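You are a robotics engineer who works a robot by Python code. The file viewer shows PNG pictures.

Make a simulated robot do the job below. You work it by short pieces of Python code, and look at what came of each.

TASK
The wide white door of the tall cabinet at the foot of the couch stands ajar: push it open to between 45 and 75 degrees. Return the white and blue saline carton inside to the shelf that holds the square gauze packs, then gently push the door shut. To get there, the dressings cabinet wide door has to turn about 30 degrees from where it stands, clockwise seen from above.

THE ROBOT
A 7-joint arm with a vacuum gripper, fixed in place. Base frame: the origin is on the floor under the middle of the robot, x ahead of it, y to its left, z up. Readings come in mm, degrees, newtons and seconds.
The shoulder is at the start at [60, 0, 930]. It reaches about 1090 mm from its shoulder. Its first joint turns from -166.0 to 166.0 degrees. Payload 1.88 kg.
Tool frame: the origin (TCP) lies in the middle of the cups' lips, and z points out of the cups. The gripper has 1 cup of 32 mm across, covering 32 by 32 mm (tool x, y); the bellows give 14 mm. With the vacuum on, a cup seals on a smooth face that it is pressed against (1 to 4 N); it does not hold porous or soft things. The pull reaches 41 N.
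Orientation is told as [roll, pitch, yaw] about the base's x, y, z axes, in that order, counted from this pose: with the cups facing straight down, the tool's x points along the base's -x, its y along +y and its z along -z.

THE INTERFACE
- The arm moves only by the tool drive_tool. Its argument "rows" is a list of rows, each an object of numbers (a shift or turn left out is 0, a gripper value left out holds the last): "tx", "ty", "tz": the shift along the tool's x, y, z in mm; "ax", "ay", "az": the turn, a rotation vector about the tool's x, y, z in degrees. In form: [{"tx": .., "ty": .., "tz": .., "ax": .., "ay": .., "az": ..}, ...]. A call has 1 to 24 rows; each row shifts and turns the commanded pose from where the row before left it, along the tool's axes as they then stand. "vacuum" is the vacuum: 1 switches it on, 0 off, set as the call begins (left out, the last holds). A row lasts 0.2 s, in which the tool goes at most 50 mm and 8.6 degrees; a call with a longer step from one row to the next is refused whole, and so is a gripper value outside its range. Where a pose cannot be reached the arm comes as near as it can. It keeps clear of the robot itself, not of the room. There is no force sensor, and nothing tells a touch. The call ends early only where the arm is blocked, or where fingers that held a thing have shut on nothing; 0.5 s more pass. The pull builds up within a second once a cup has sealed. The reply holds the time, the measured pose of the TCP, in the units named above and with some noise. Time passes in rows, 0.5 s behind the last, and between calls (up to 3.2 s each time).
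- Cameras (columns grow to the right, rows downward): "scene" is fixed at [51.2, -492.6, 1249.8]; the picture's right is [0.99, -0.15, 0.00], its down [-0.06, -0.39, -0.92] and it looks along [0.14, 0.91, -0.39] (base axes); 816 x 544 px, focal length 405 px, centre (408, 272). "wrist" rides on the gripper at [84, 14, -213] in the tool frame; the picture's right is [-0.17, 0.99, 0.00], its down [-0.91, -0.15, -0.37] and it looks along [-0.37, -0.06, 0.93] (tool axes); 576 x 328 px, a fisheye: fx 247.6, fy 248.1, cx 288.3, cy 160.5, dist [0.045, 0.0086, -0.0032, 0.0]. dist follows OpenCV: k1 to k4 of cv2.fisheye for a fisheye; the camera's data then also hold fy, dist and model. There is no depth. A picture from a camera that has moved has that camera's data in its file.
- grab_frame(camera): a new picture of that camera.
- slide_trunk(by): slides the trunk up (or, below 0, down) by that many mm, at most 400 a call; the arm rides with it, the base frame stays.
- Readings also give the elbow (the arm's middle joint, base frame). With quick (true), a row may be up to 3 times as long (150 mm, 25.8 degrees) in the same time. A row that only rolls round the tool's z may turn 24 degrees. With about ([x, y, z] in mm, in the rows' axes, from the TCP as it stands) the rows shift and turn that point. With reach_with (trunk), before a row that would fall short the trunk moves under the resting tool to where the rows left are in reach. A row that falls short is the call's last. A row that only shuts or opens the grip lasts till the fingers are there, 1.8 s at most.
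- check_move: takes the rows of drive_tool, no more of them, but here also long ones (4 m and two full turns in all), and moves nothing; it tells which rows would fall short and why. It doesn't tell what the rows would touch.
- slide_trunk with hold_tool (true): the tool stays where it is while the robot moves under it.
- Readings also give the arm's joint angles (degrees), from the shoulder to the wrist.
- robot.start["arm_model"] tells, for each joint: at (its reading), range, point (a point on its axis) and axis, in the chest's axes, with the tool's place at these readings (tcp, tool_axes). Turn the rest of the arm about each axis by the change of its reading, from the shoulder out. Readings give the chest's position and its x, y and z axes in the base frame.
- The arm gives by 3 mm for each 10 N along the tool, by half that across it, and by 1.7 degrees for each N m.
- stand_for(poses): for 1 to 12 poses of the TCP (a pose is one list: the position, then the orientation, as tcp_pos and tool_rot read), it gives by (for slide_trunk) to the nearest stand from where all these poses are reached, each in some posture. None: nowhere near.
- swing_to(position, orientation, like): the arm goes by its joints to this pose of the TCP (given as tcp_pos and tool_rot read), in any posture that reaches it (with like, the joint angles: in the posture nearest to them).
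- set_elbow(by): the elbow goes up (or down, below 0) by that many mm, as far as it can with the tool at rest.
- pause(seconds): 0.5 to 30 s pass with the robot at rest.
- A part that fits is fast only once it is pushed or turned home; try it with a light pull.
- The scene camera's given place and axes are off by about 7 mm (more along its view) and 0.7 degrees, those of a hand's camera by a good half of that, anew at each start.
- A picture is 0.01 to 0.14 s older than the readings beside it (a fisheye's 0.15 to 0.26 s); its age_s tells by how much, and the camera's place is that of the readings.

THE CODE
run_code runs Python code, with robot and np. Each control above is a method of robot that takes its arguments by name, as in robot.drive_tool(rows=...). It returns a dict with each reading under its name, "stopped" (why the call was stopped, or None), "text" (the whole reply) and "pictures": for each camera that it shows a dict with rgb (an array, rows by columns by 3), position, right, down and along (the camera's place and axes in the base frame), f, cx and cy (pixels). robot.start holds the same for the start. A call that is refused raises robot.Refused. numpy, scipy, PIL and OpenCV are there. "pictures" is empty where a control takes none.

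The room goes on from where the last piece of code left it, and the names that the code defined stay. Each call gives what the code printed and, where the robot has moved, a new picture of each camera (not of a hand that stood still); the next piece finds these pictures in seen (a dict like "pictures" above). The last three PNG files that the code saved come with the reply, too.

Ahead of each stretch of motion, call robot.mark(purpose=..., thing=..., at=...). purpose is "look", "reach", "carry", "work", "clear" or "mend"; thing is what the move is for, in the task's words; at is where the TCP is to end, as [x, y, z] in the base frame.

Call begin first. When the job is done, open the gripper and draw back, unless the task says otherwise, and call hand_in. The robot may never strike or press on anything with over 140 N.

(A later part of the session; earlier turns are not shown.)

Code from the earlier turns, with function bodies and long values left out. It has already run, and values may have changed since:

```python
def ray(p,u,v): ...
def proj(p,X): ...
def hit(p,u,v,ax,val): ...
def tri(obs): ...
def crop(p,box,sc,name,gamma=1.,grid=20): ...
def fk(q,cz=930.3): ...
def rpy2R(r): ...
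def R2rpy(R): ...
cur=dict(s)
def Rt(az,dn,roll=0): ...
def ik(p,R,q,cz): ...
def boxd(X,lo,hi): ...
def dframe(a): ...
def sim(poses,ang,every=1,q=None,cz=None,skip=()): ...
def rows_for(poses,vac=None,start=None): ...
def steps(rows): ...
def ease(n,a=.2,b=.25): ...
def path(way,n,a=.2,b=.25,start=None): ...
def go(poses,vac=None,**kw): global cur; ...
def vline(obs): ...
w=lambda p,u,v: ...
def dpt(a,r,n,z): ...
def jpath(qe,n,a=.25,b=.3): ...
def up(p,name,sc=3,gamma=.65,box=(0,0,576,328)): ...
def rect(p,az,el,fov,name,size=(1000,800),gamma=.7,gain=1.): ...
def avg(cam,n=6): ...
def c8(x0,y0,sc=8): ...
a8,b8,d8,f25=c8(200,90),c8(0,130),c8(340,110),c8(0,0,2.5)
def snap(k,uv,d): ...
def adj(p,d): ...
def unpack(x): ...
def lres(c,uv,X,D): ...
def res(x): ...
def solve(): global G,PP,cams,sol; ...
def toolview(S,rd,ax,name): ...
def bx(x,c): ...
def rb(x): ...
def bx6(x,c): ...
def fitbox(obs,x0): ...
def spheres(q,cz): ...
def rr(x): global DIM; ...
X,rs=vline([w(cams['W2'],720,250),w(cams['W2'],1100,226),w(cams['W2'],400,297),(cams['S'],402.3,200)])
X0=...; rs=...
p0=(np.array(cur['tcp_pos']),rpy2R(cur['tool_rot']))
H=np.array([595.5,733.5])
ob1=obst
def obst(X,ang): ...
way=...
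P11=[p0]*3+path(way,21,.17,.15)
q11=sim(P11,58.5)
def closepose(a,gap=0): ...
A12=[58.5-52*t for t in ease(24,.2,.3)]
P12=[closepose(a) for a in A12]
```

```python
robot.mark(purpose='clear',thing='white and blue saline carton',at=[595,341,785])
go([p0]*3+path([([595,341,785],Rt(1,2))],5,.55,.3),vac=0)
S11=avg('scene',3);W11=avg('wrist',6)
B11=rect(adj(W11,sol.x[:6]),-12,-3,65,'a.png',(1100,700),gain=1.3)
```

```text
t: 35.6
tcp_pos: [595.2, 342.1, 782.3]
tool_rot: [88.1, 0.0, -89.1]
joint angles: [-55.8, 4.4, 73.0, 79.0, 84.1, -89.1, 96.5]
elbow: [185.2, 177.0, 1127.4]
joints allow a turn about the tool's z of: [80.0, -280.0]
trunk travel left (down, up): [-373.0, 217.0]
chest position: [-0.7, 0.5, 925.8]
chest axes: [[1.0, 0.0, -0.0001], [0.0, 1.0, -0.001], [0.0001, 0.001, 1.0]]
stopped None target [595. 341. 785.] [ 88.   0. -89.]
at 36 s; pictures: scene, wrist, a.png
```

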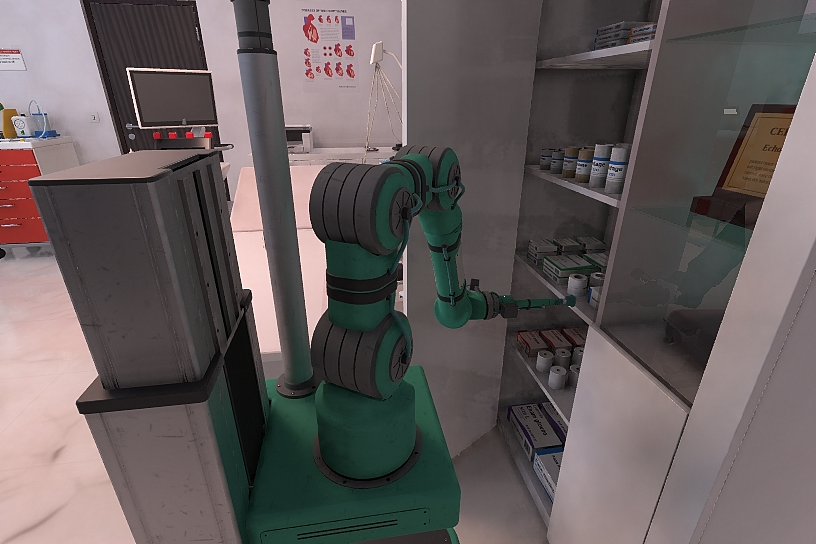

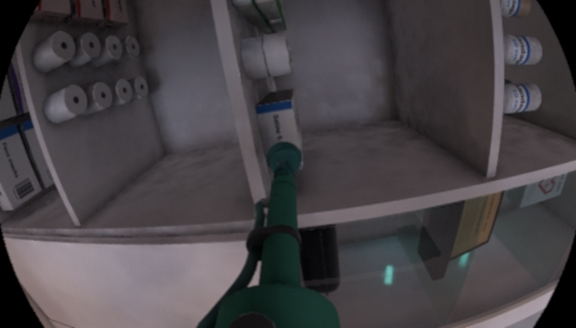

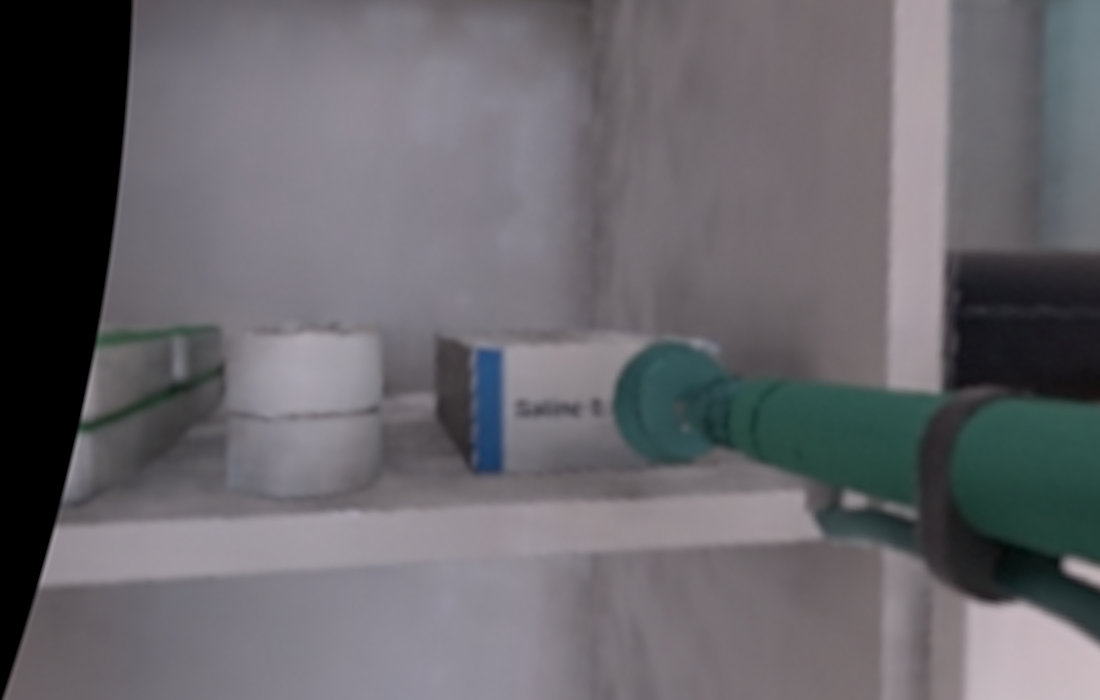

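```python
way=[([415,340,825],Rt(19,21)),([240,383,852],Rt(46,43)),([140,468,858],Rt(52,51)),([149,521,858],Rt(42,51)),([203,539,858],Rt(26,49))]
P11=path(way,19,.15,.2)
q11=sim(P11,58.5,2);c=robot.check_move(rows=rows_for(P11))['text'];print(steps(rows_for(P11)),c)
if 'every row' in c:
    robot.mark(purpose='reach',thing='wide white door, outer face',at=[203,539,858])
    go(P11)
    S12=avg('scene',2);W12=avg('wrist',4);crop(W12,(0,0,576,328),2.5,'a.png',.8)
```

```text
0 [588. 342. 784.] [-56.   3.  73.  80.  84. -88.  96.] err0 [(41, 'cup', 'sh748'), (68, 'cup', 'right')]
2 [527. 339. 799.] [-61. -10.  72.  95.  82. -81.  93.] err0 [(88, 'cam', 'door'), (91, 'elbow', 'mast')]
4 [444. 339. 818.] [-69. -24.  64. 114.  83. -68.  84.] err0 [(66, 'elbow', 'mast'), (79, 'cam', 'door')]
6 [369. 345. 834.] [-74. -33.  51. 128.  85. -53.  68.] err0 [(84, 'fore', 'mast'), (88, 'fore', 'mast')]
8 [298. 361. 846.] [-79. -33.  35. 137.  94. -38.  45.] err0 [(79, 'fore', 'mast'), (80, 'fore', 'mast')]
10 [218. 393. 854.] [-86. -25.  18. 141. 113. -31.  19.] err0 [(59, 'fore', 'mast'), (62, 'wrist', 'mast')]
12 [148. 447. 858.] [-95. -14.  11. 135. 130. -34.   8.] err0 [(33, 'fore', 'mast'), (40, 'cup', 'door')]
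14 [151. 523. 858.] [-98.   1.  11. 118. 137. -47.  19.] err0 [(24, 'fore', 'mast'), (26, 'elbow', 'mast')]
16 [188. 540. 858.] [-96.   7.  10. 112. 140. -55.  28.] err0 [(7, 'elbow', 'mast'), (32, 'cup', 'door')]
18 [203. 539. 858.] [-95.   9.  10. 110. 141. -57.  30.] err0 [(6, 'elbow', 'mast'), (24, 'cup', 'door')]
(np.float64(46.761230886280146), np.float64(8.00846864263075)) every row is in reach
t: 39.9
tcp_pos: [203.2, 536.4, 857.1]
tool_rot: [41.0, 0.2, -64.0]
joint angles: [-94.8, 3.1, 19.8, 105.6, 141.0, -57.2, 30.5]
elbow: [51.7, 124.8, 1296.1]
joints allow a turn about the tool's z of: [140.0, -200.0]
trunk travel left (down, up): [-373.0, 217.0]
chest position: [-0.2, 1.0, 930.5]
chest axes: [[1.0, 0.0, 0.0005], [0.0, 1.0, -0.0011], [-0.0005, 0.0011, 1.0]]
stopped None target [203. 539. 858.] [ 41.   0. -64.]
at 40 s; pictures: scene, wrist, a.png
```

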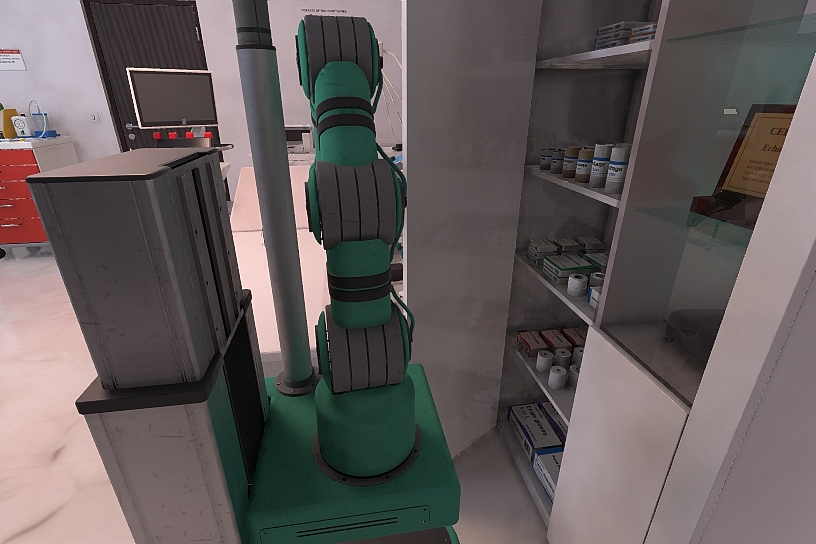

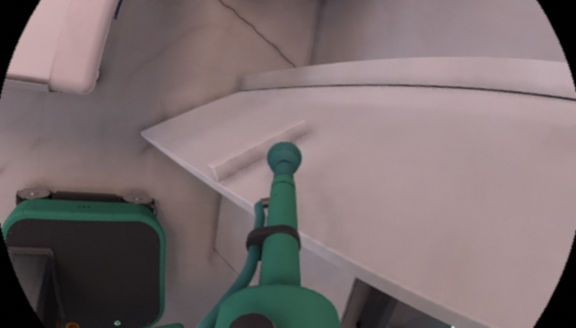

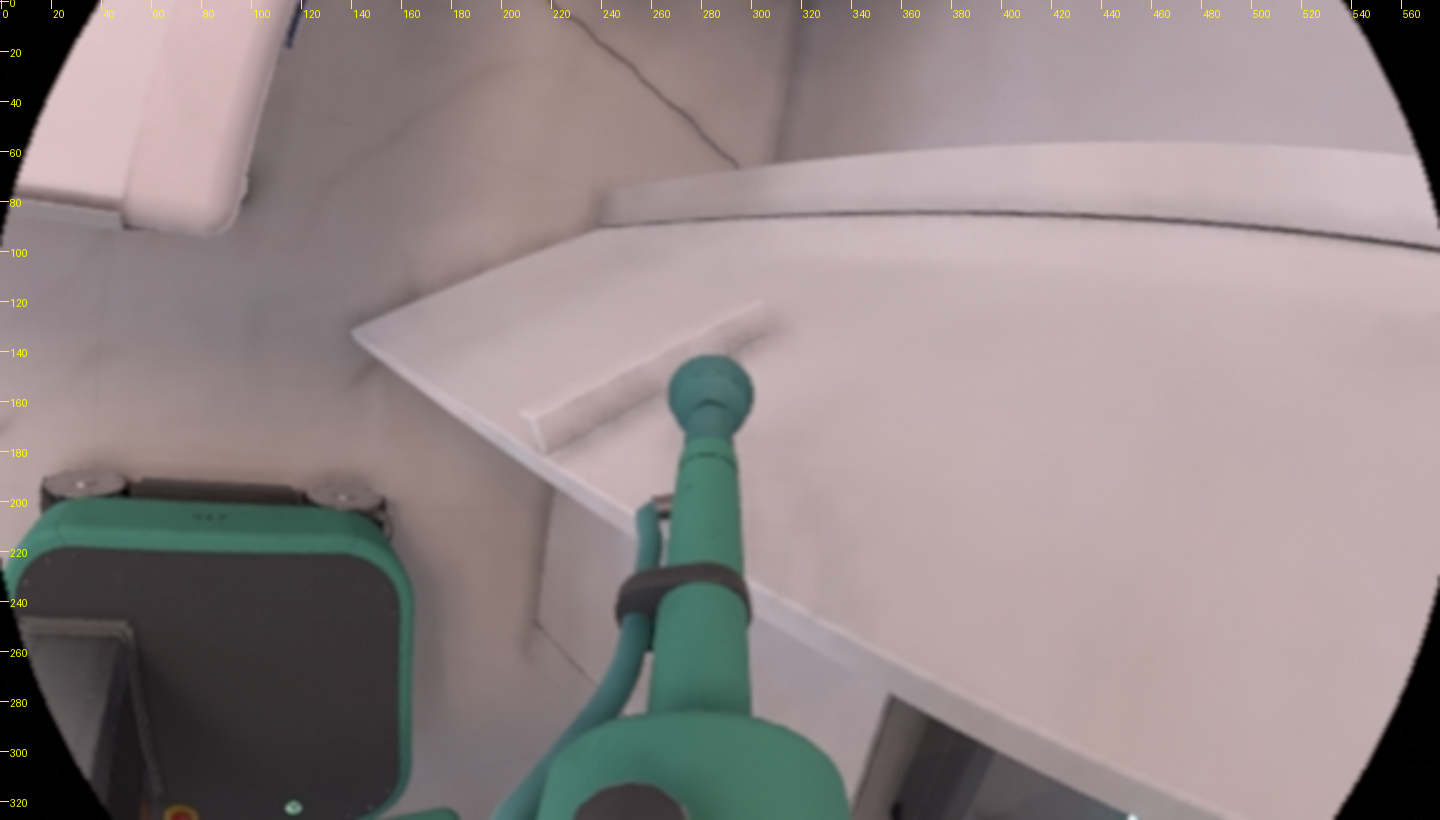

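```python
def closepose(a):
    t=np.clip((61.4-a)/57.4,0,1);R=Rt(26*(1-t)**1.3,49*(1-t));n=np.r_[dframe(a)[1],0]
    off=16*np.sqrt(max(0,1-(R[:,2]@n)**2))
    return dpt(a,438-14*min(1,t*4),-off,857+25*t),R
A12=[61.4-57.4*t for t in ease(24,.25,.3)]
P12=[closepose(a) for a in A12];sim(P12,np.minimum(A12,58.5),2,skip=('cup',));r=rows_for(P12);c=robot.check_move(rows=r)['text'];print(steps(r),r[0],c)
if 'every row' in c:
    robot.mark(purpose='work',thing='wide white door: push it shut gently',at=[595,310,882])
    go(P12)
    S13=avg('scene',2);W13=avg('wrist',4);crop(W13,(0,0,576,328),2.5,'a.png',.9);crop(S13,(520,220,680,380),6,'b.png',.9,10)
```

```text
0 [204. 536. 857.] [-95.   4.  20. 105. 141. -57.  31.] err0 [(7, 'elbow', 'mast'), (29, 'tube', 'door')]
2 [214. 522. 858.] [-95.   2.  21. 107. 138. -58.  35.] err0 [(10, 'elbow', 'mast'), (14, 'tube', 'door')]
4 [235. 496. 860.] [-94.  -1.  23. 111. 133. -60.  42.] err0 [(14, 'tube', 'door'), (17, 'elbow', 'mast')]
6 [268. 462. 863.] [-93.  -4.  26. 115. 127. -63.  52.] err0 [(19, 'tube', 'door'), (26, 'elbow', 'mast')]
8 [303. 426. 866.] [-91.  -7.  29. 119. 121. -67.  61.] err0 [(24, 'tube', 'door'), (32, 'elbow', 'mast')]
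10 [342. 393. 868.] [-88.  -9.  32. 121. 115. -72.  70.] err0 [(28, 'tube', 'door'), (37, 'elbow', 'mast')]
12 [384. 366. 871.] [-83.  -9.  35. 122. 109. -76.  77.] err0 [(32, 'tube', 'door'), (41, 'elbow', 'mast')]
14 [430. 343. 874.] [-76.  -7.  39. 121. 103. -80.  85.] err0 [(34, 'tube', 'door'), (48, 'elbow', 'mast')]
16 [479. 326. 877.] [-69.  -4.  42. 118.  97. -85.  91.] err0 [(34, 'tube', 'door'), (65, 'elbow', 'mast')]
18 [521. 316. 880.] [-63.  -0.  45. 114.  92. -90.  96.] err0 [(33, 'tube', 'door'), (66, 'tube', 'door')]
20 [549. 312. 881.] [-60.   3.  46. 110.  89. -93.  99.] err0 [(33, 'tube', 'door'), (66, 'tube', 'door')]
22 [563. 311. 882.] [-58.   4.  46. 108.  88. -94. 100.] err0 [(32, 'tube', 'door'), (65, 'tube', 'door')]
23 [565. 311. 882.] [-57.   4.  46. 108.  88. -94. 100.] err0 [(32, 'tube', 'door'), (65, 'tube', 'door')]
(np.float64(25.792345065929933), np.float64(3.3496275912405546)) {'tx': -0.805, 'ty': 0.782, 'tz': 0.65, 'ax': -0.235, 'ay': -0.257, 'az': -0.01} every row is in reach
t: 44.9
tcp_pos: [564.2, 312.8, 882.1]
tool_rot: [89.9, 0.0, -89.8]
joint angles: [-57.3, 4.9, 44.7, 109.3, 87.1, -94.0, 100.2]
elbow: [166.6, 165.5, 1226.5]
joints allow a turn about the tool's z of: [90.0, -280.0]
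trunk travel left (down, up): [-373.0, 217.0]
chest position: [0.2, 0.9, 930.3]
chest axes: [[1.0, 0.0, 0.0], [0.0, 1.0, -0.0009], [0.0, 0.0009, 1.0]]
stopped None target [564.8 310.6 882. ] [ 90.   0. -90.]
at 45 s; pictures: scene, wrist, a.png, b.png
```

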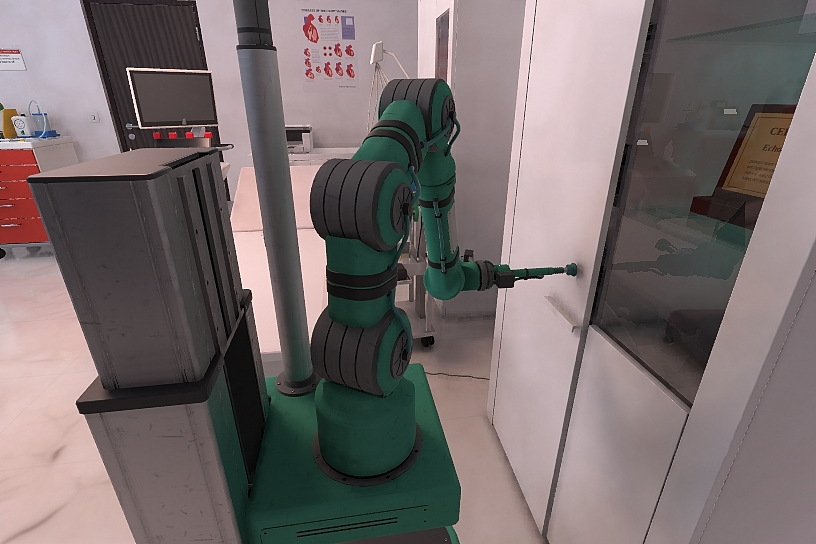

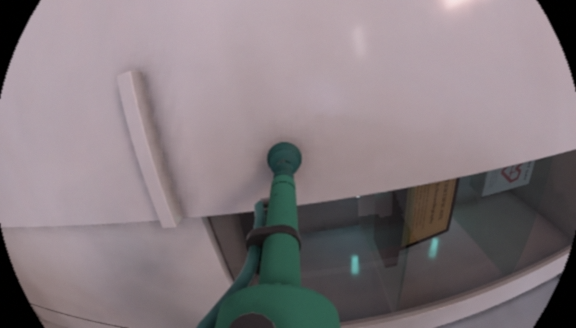

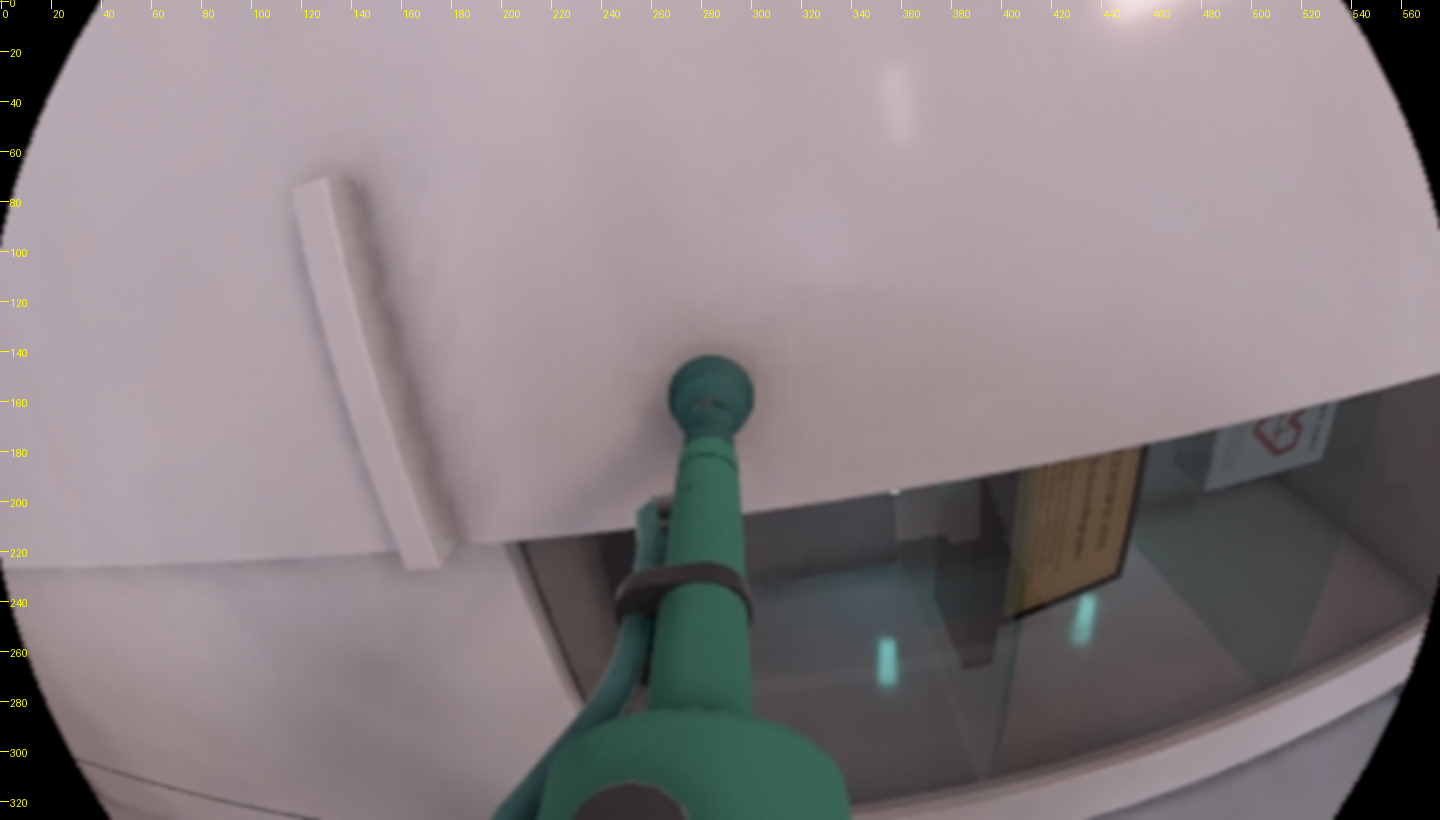

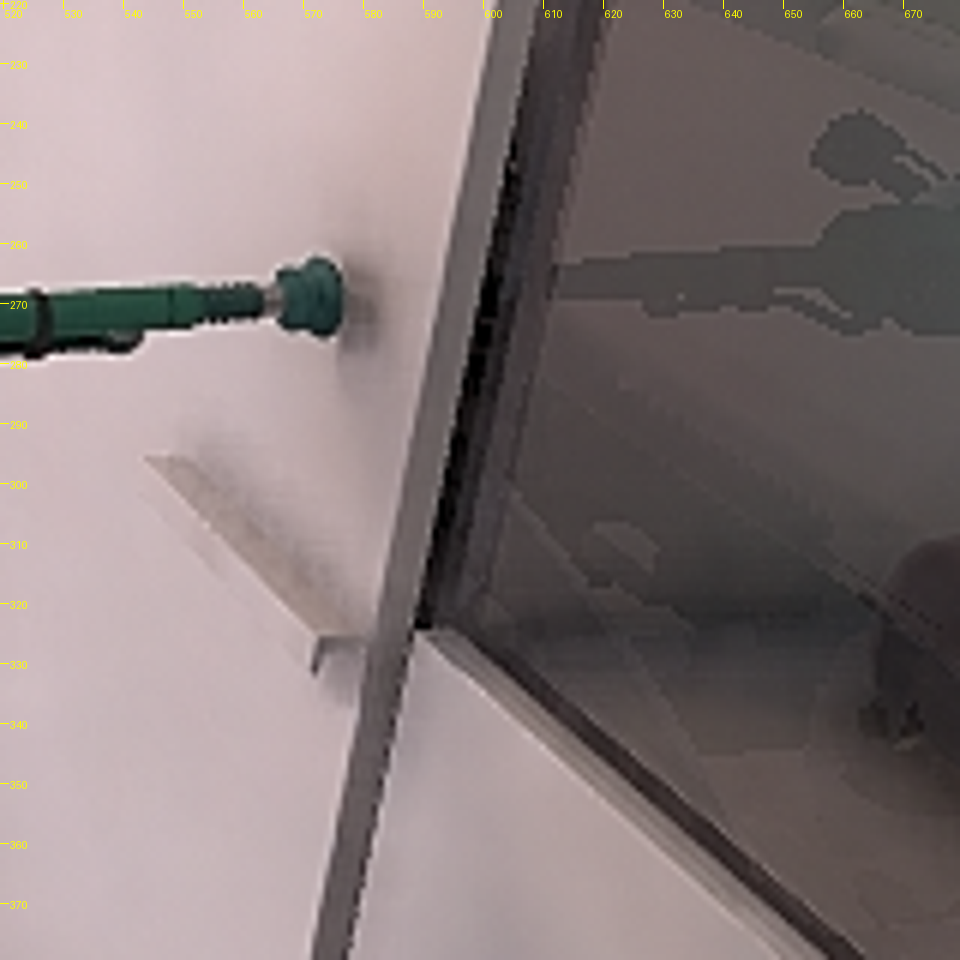

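```python
k6=c8(520,220,6);c13=adj(W13,sol.x[:6])
X,rs=vline([w(c13,900,491),w(c13,560,538),w(c13,1200,432),(cams['S'],*k6(372,620)),(cams['S'],*k6(452,200))]);print(X,rs,np.degrees(np.arctan2(*(H-X))))
robot.mark(purpose='work',thing='wide white door: push it shut gently',at=[597,311,882])
go(path([([597,311,882],Rt(0,0))],10,.15,.6))
S14=avg('scene',2);W14=avg('wrist',4);crop(W14,(0,0,576,328),2.5,'a.png',.9);crop(S14,(520,220,680,380),6,'b.png',.9,10)
```

```text
[574.3 252.3] [ 0.   0.2 -0.2  0.3 -0.3] 2.523172110790223
t: 47.2
tcp_pos: [595.6, 310.1, 883.2]
tool_rot: [89.9, -0.1, -90.2]
joint angles: [-53.4, 6.9, 43.8, 106.6, 83.0, -91.4, 98.5]
elbow: [182.0, 162.1, 1222.9]
joints allow a turn about the tool's z of: [80.0, -280.0]
trunk travel left (down, up): [-373.0, 217.0]
chest position: [0.1, 0.9, 930.3]
chest axes: [[1.0, 0.0, 0.0], [0.0, 1.0, -0.001], [0.0, 0.001, 1.0]]
stopped None target [597. 311. 882.] [ 90.   0. -90.]
at 47 s; pictures: scene, wrist, a.png, b.png
```

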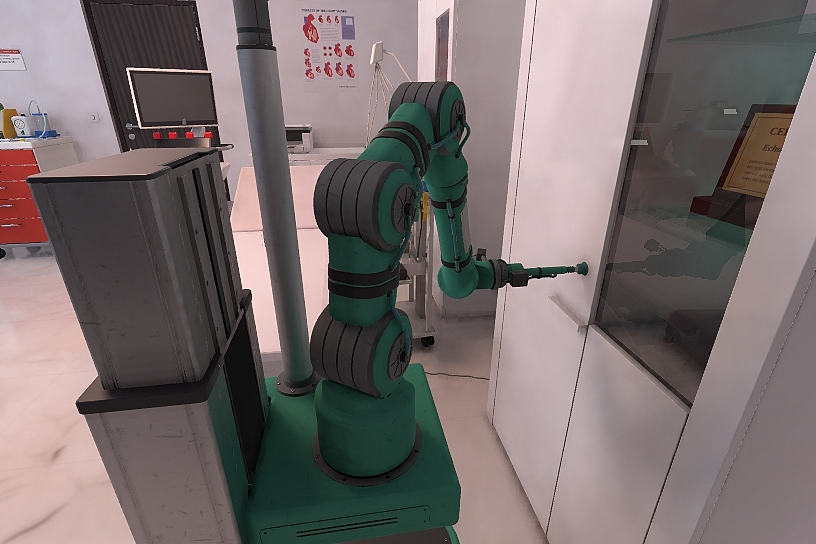

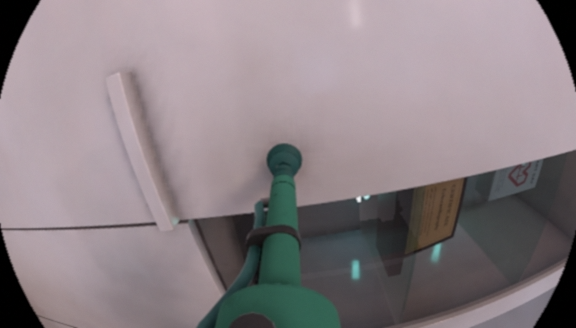

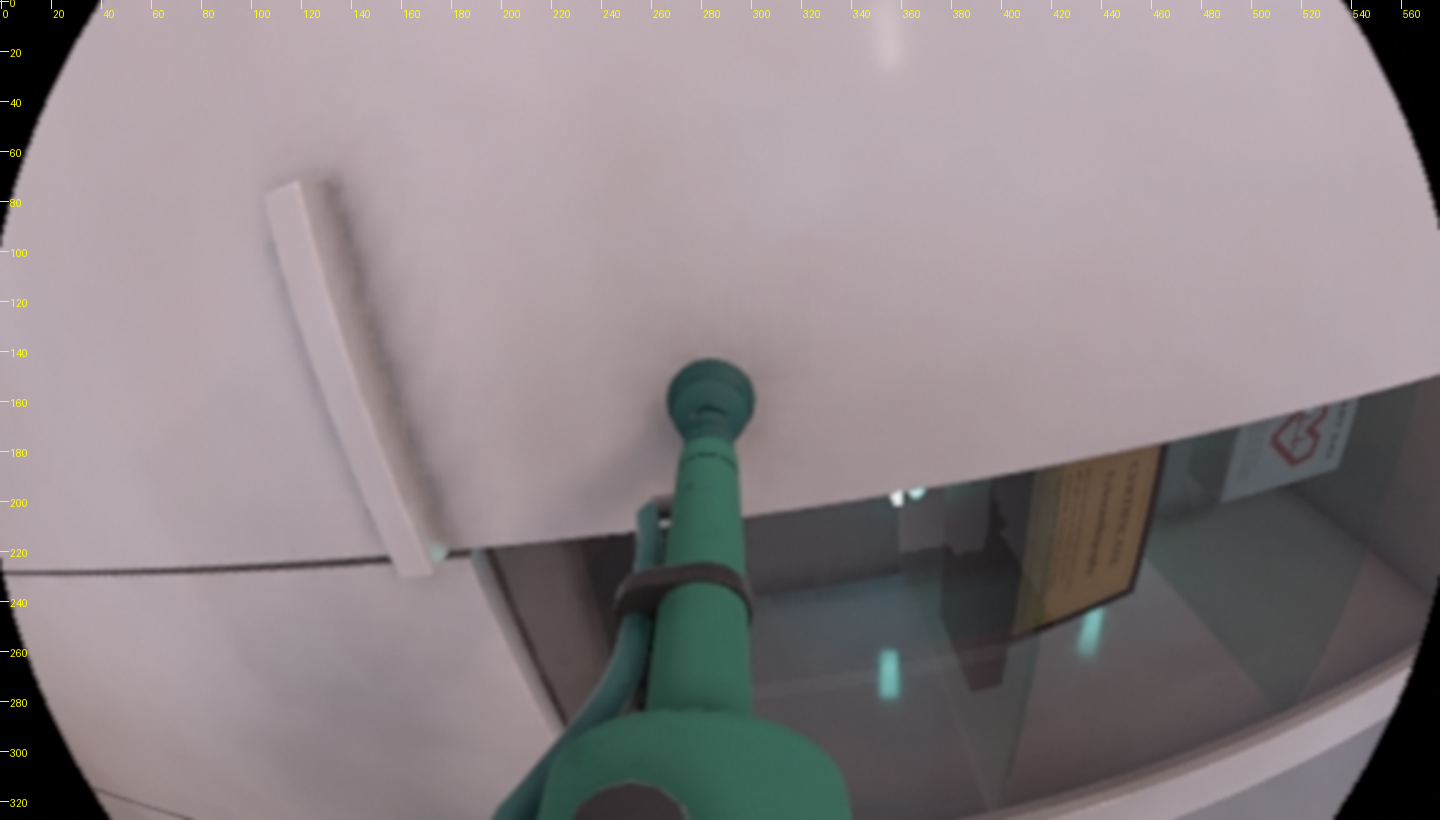

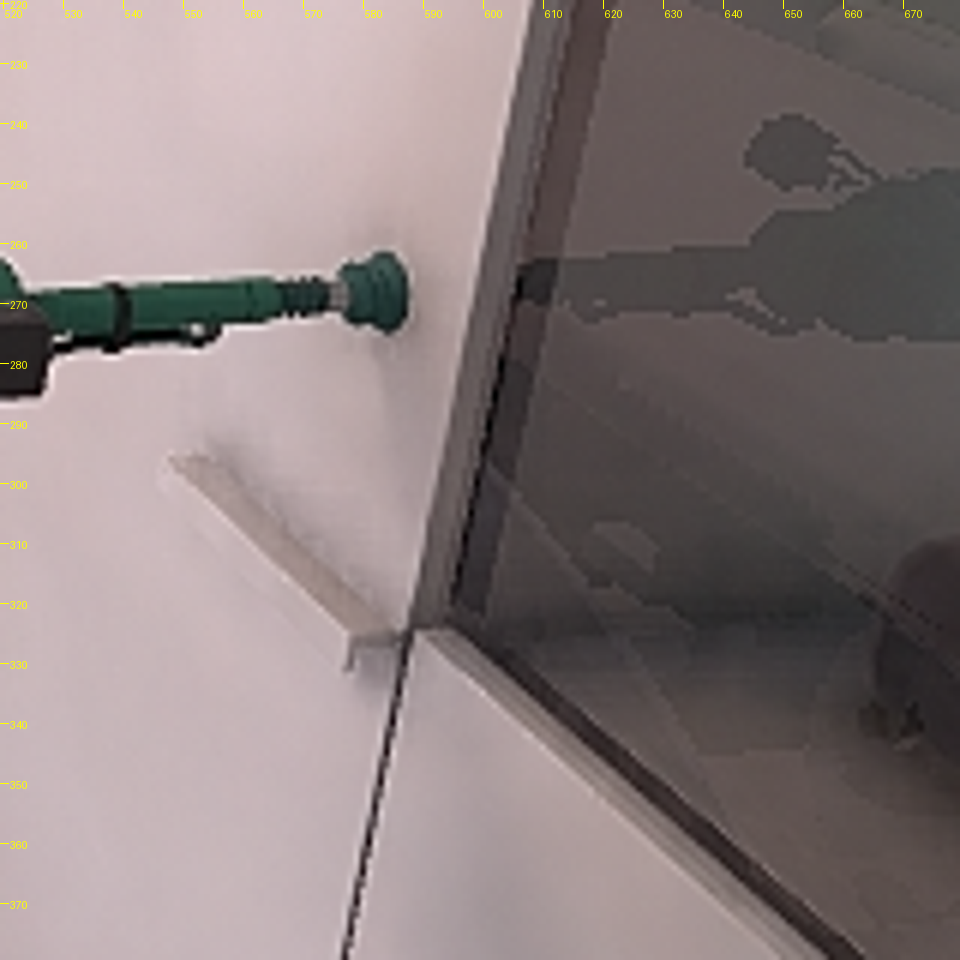

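```python
robot.mark(purpose='clear',thing='wide white door',at=[475,310,895])
go(path([([475,310,895],Rt(0,0))],5,.4,.4))
S15=avg('scene',2);crop(S15,(520,220,680,380),6,'b.png',.9,10)
```

```text
t: 48.6
tcp_pos: [476.8, 309.6, 892.9]
tool_rot: [90.3, -0.2, -89.9]
joint angles: [-70.1, -2.3, 47.9, 114.6, 102.2, -100.7, 102.2]
elbow: [112.3, 152.8, 1235.3]
joints allow a turn about the tool's z of: [90.0, -280.0]
trunk travel left (down, up): [-373.0, 217.0]
chest position: [0.1, 0.9, 930.3]
chest axes: [[1.0, -0.0001, 0.0002], [0.0001, 1.0, -0.0009], [-0.0002, 0.0009, 1.0]]
stopped None target [475. 310. 895.] [ 90.  -0. -90.]
at 49 s; pictures: scene, wrist, b.png
```

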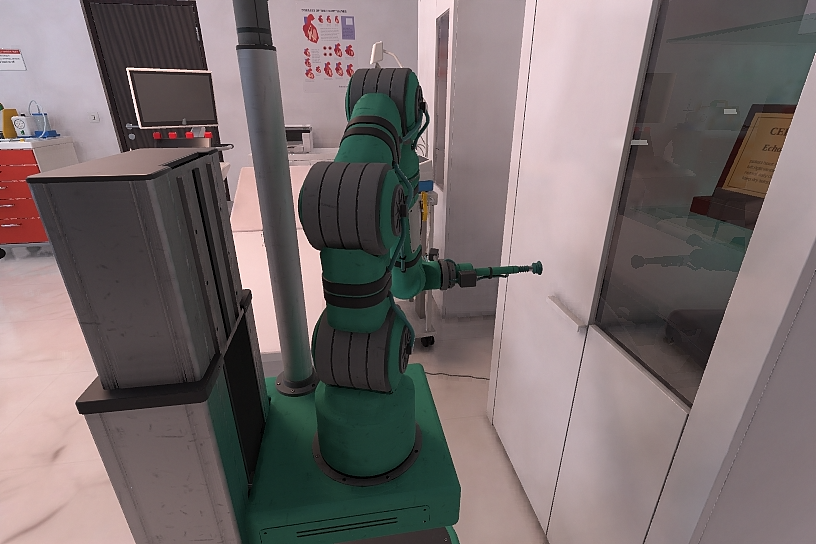

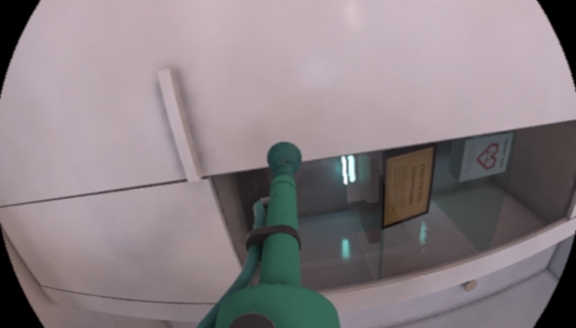

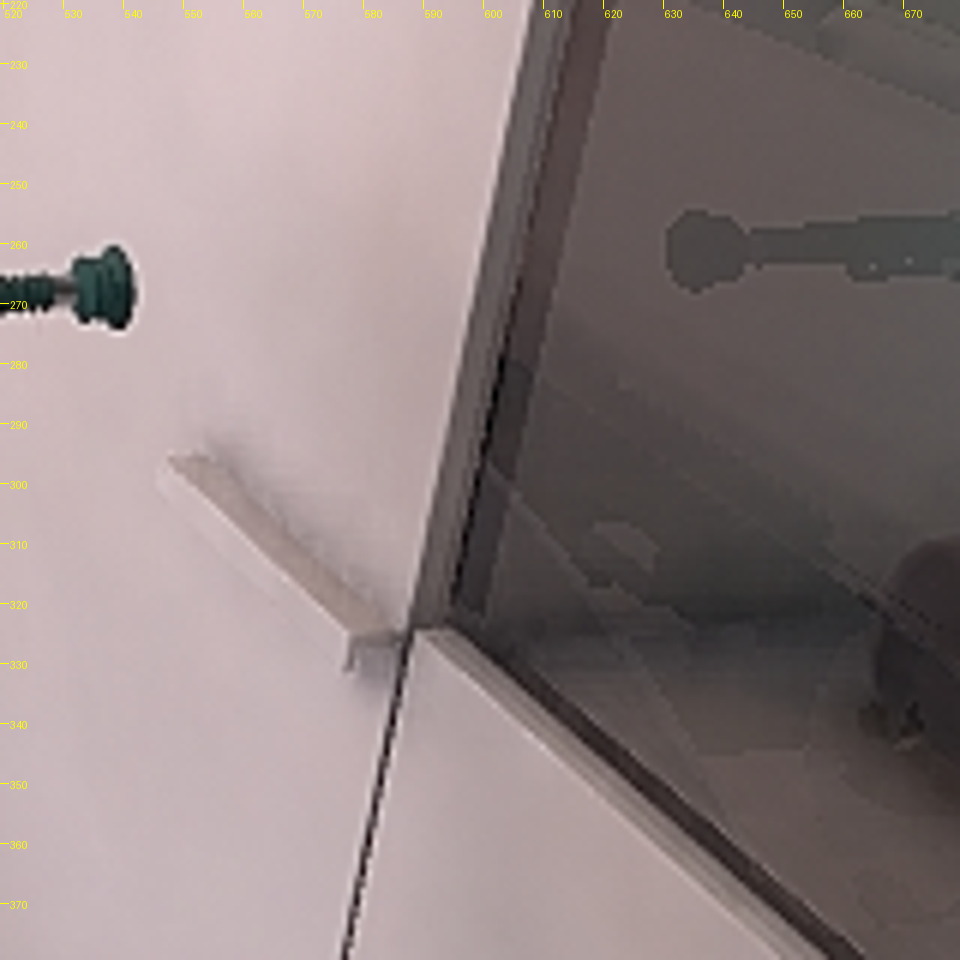

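Request:
hand_in()

```text
Handed in.
```

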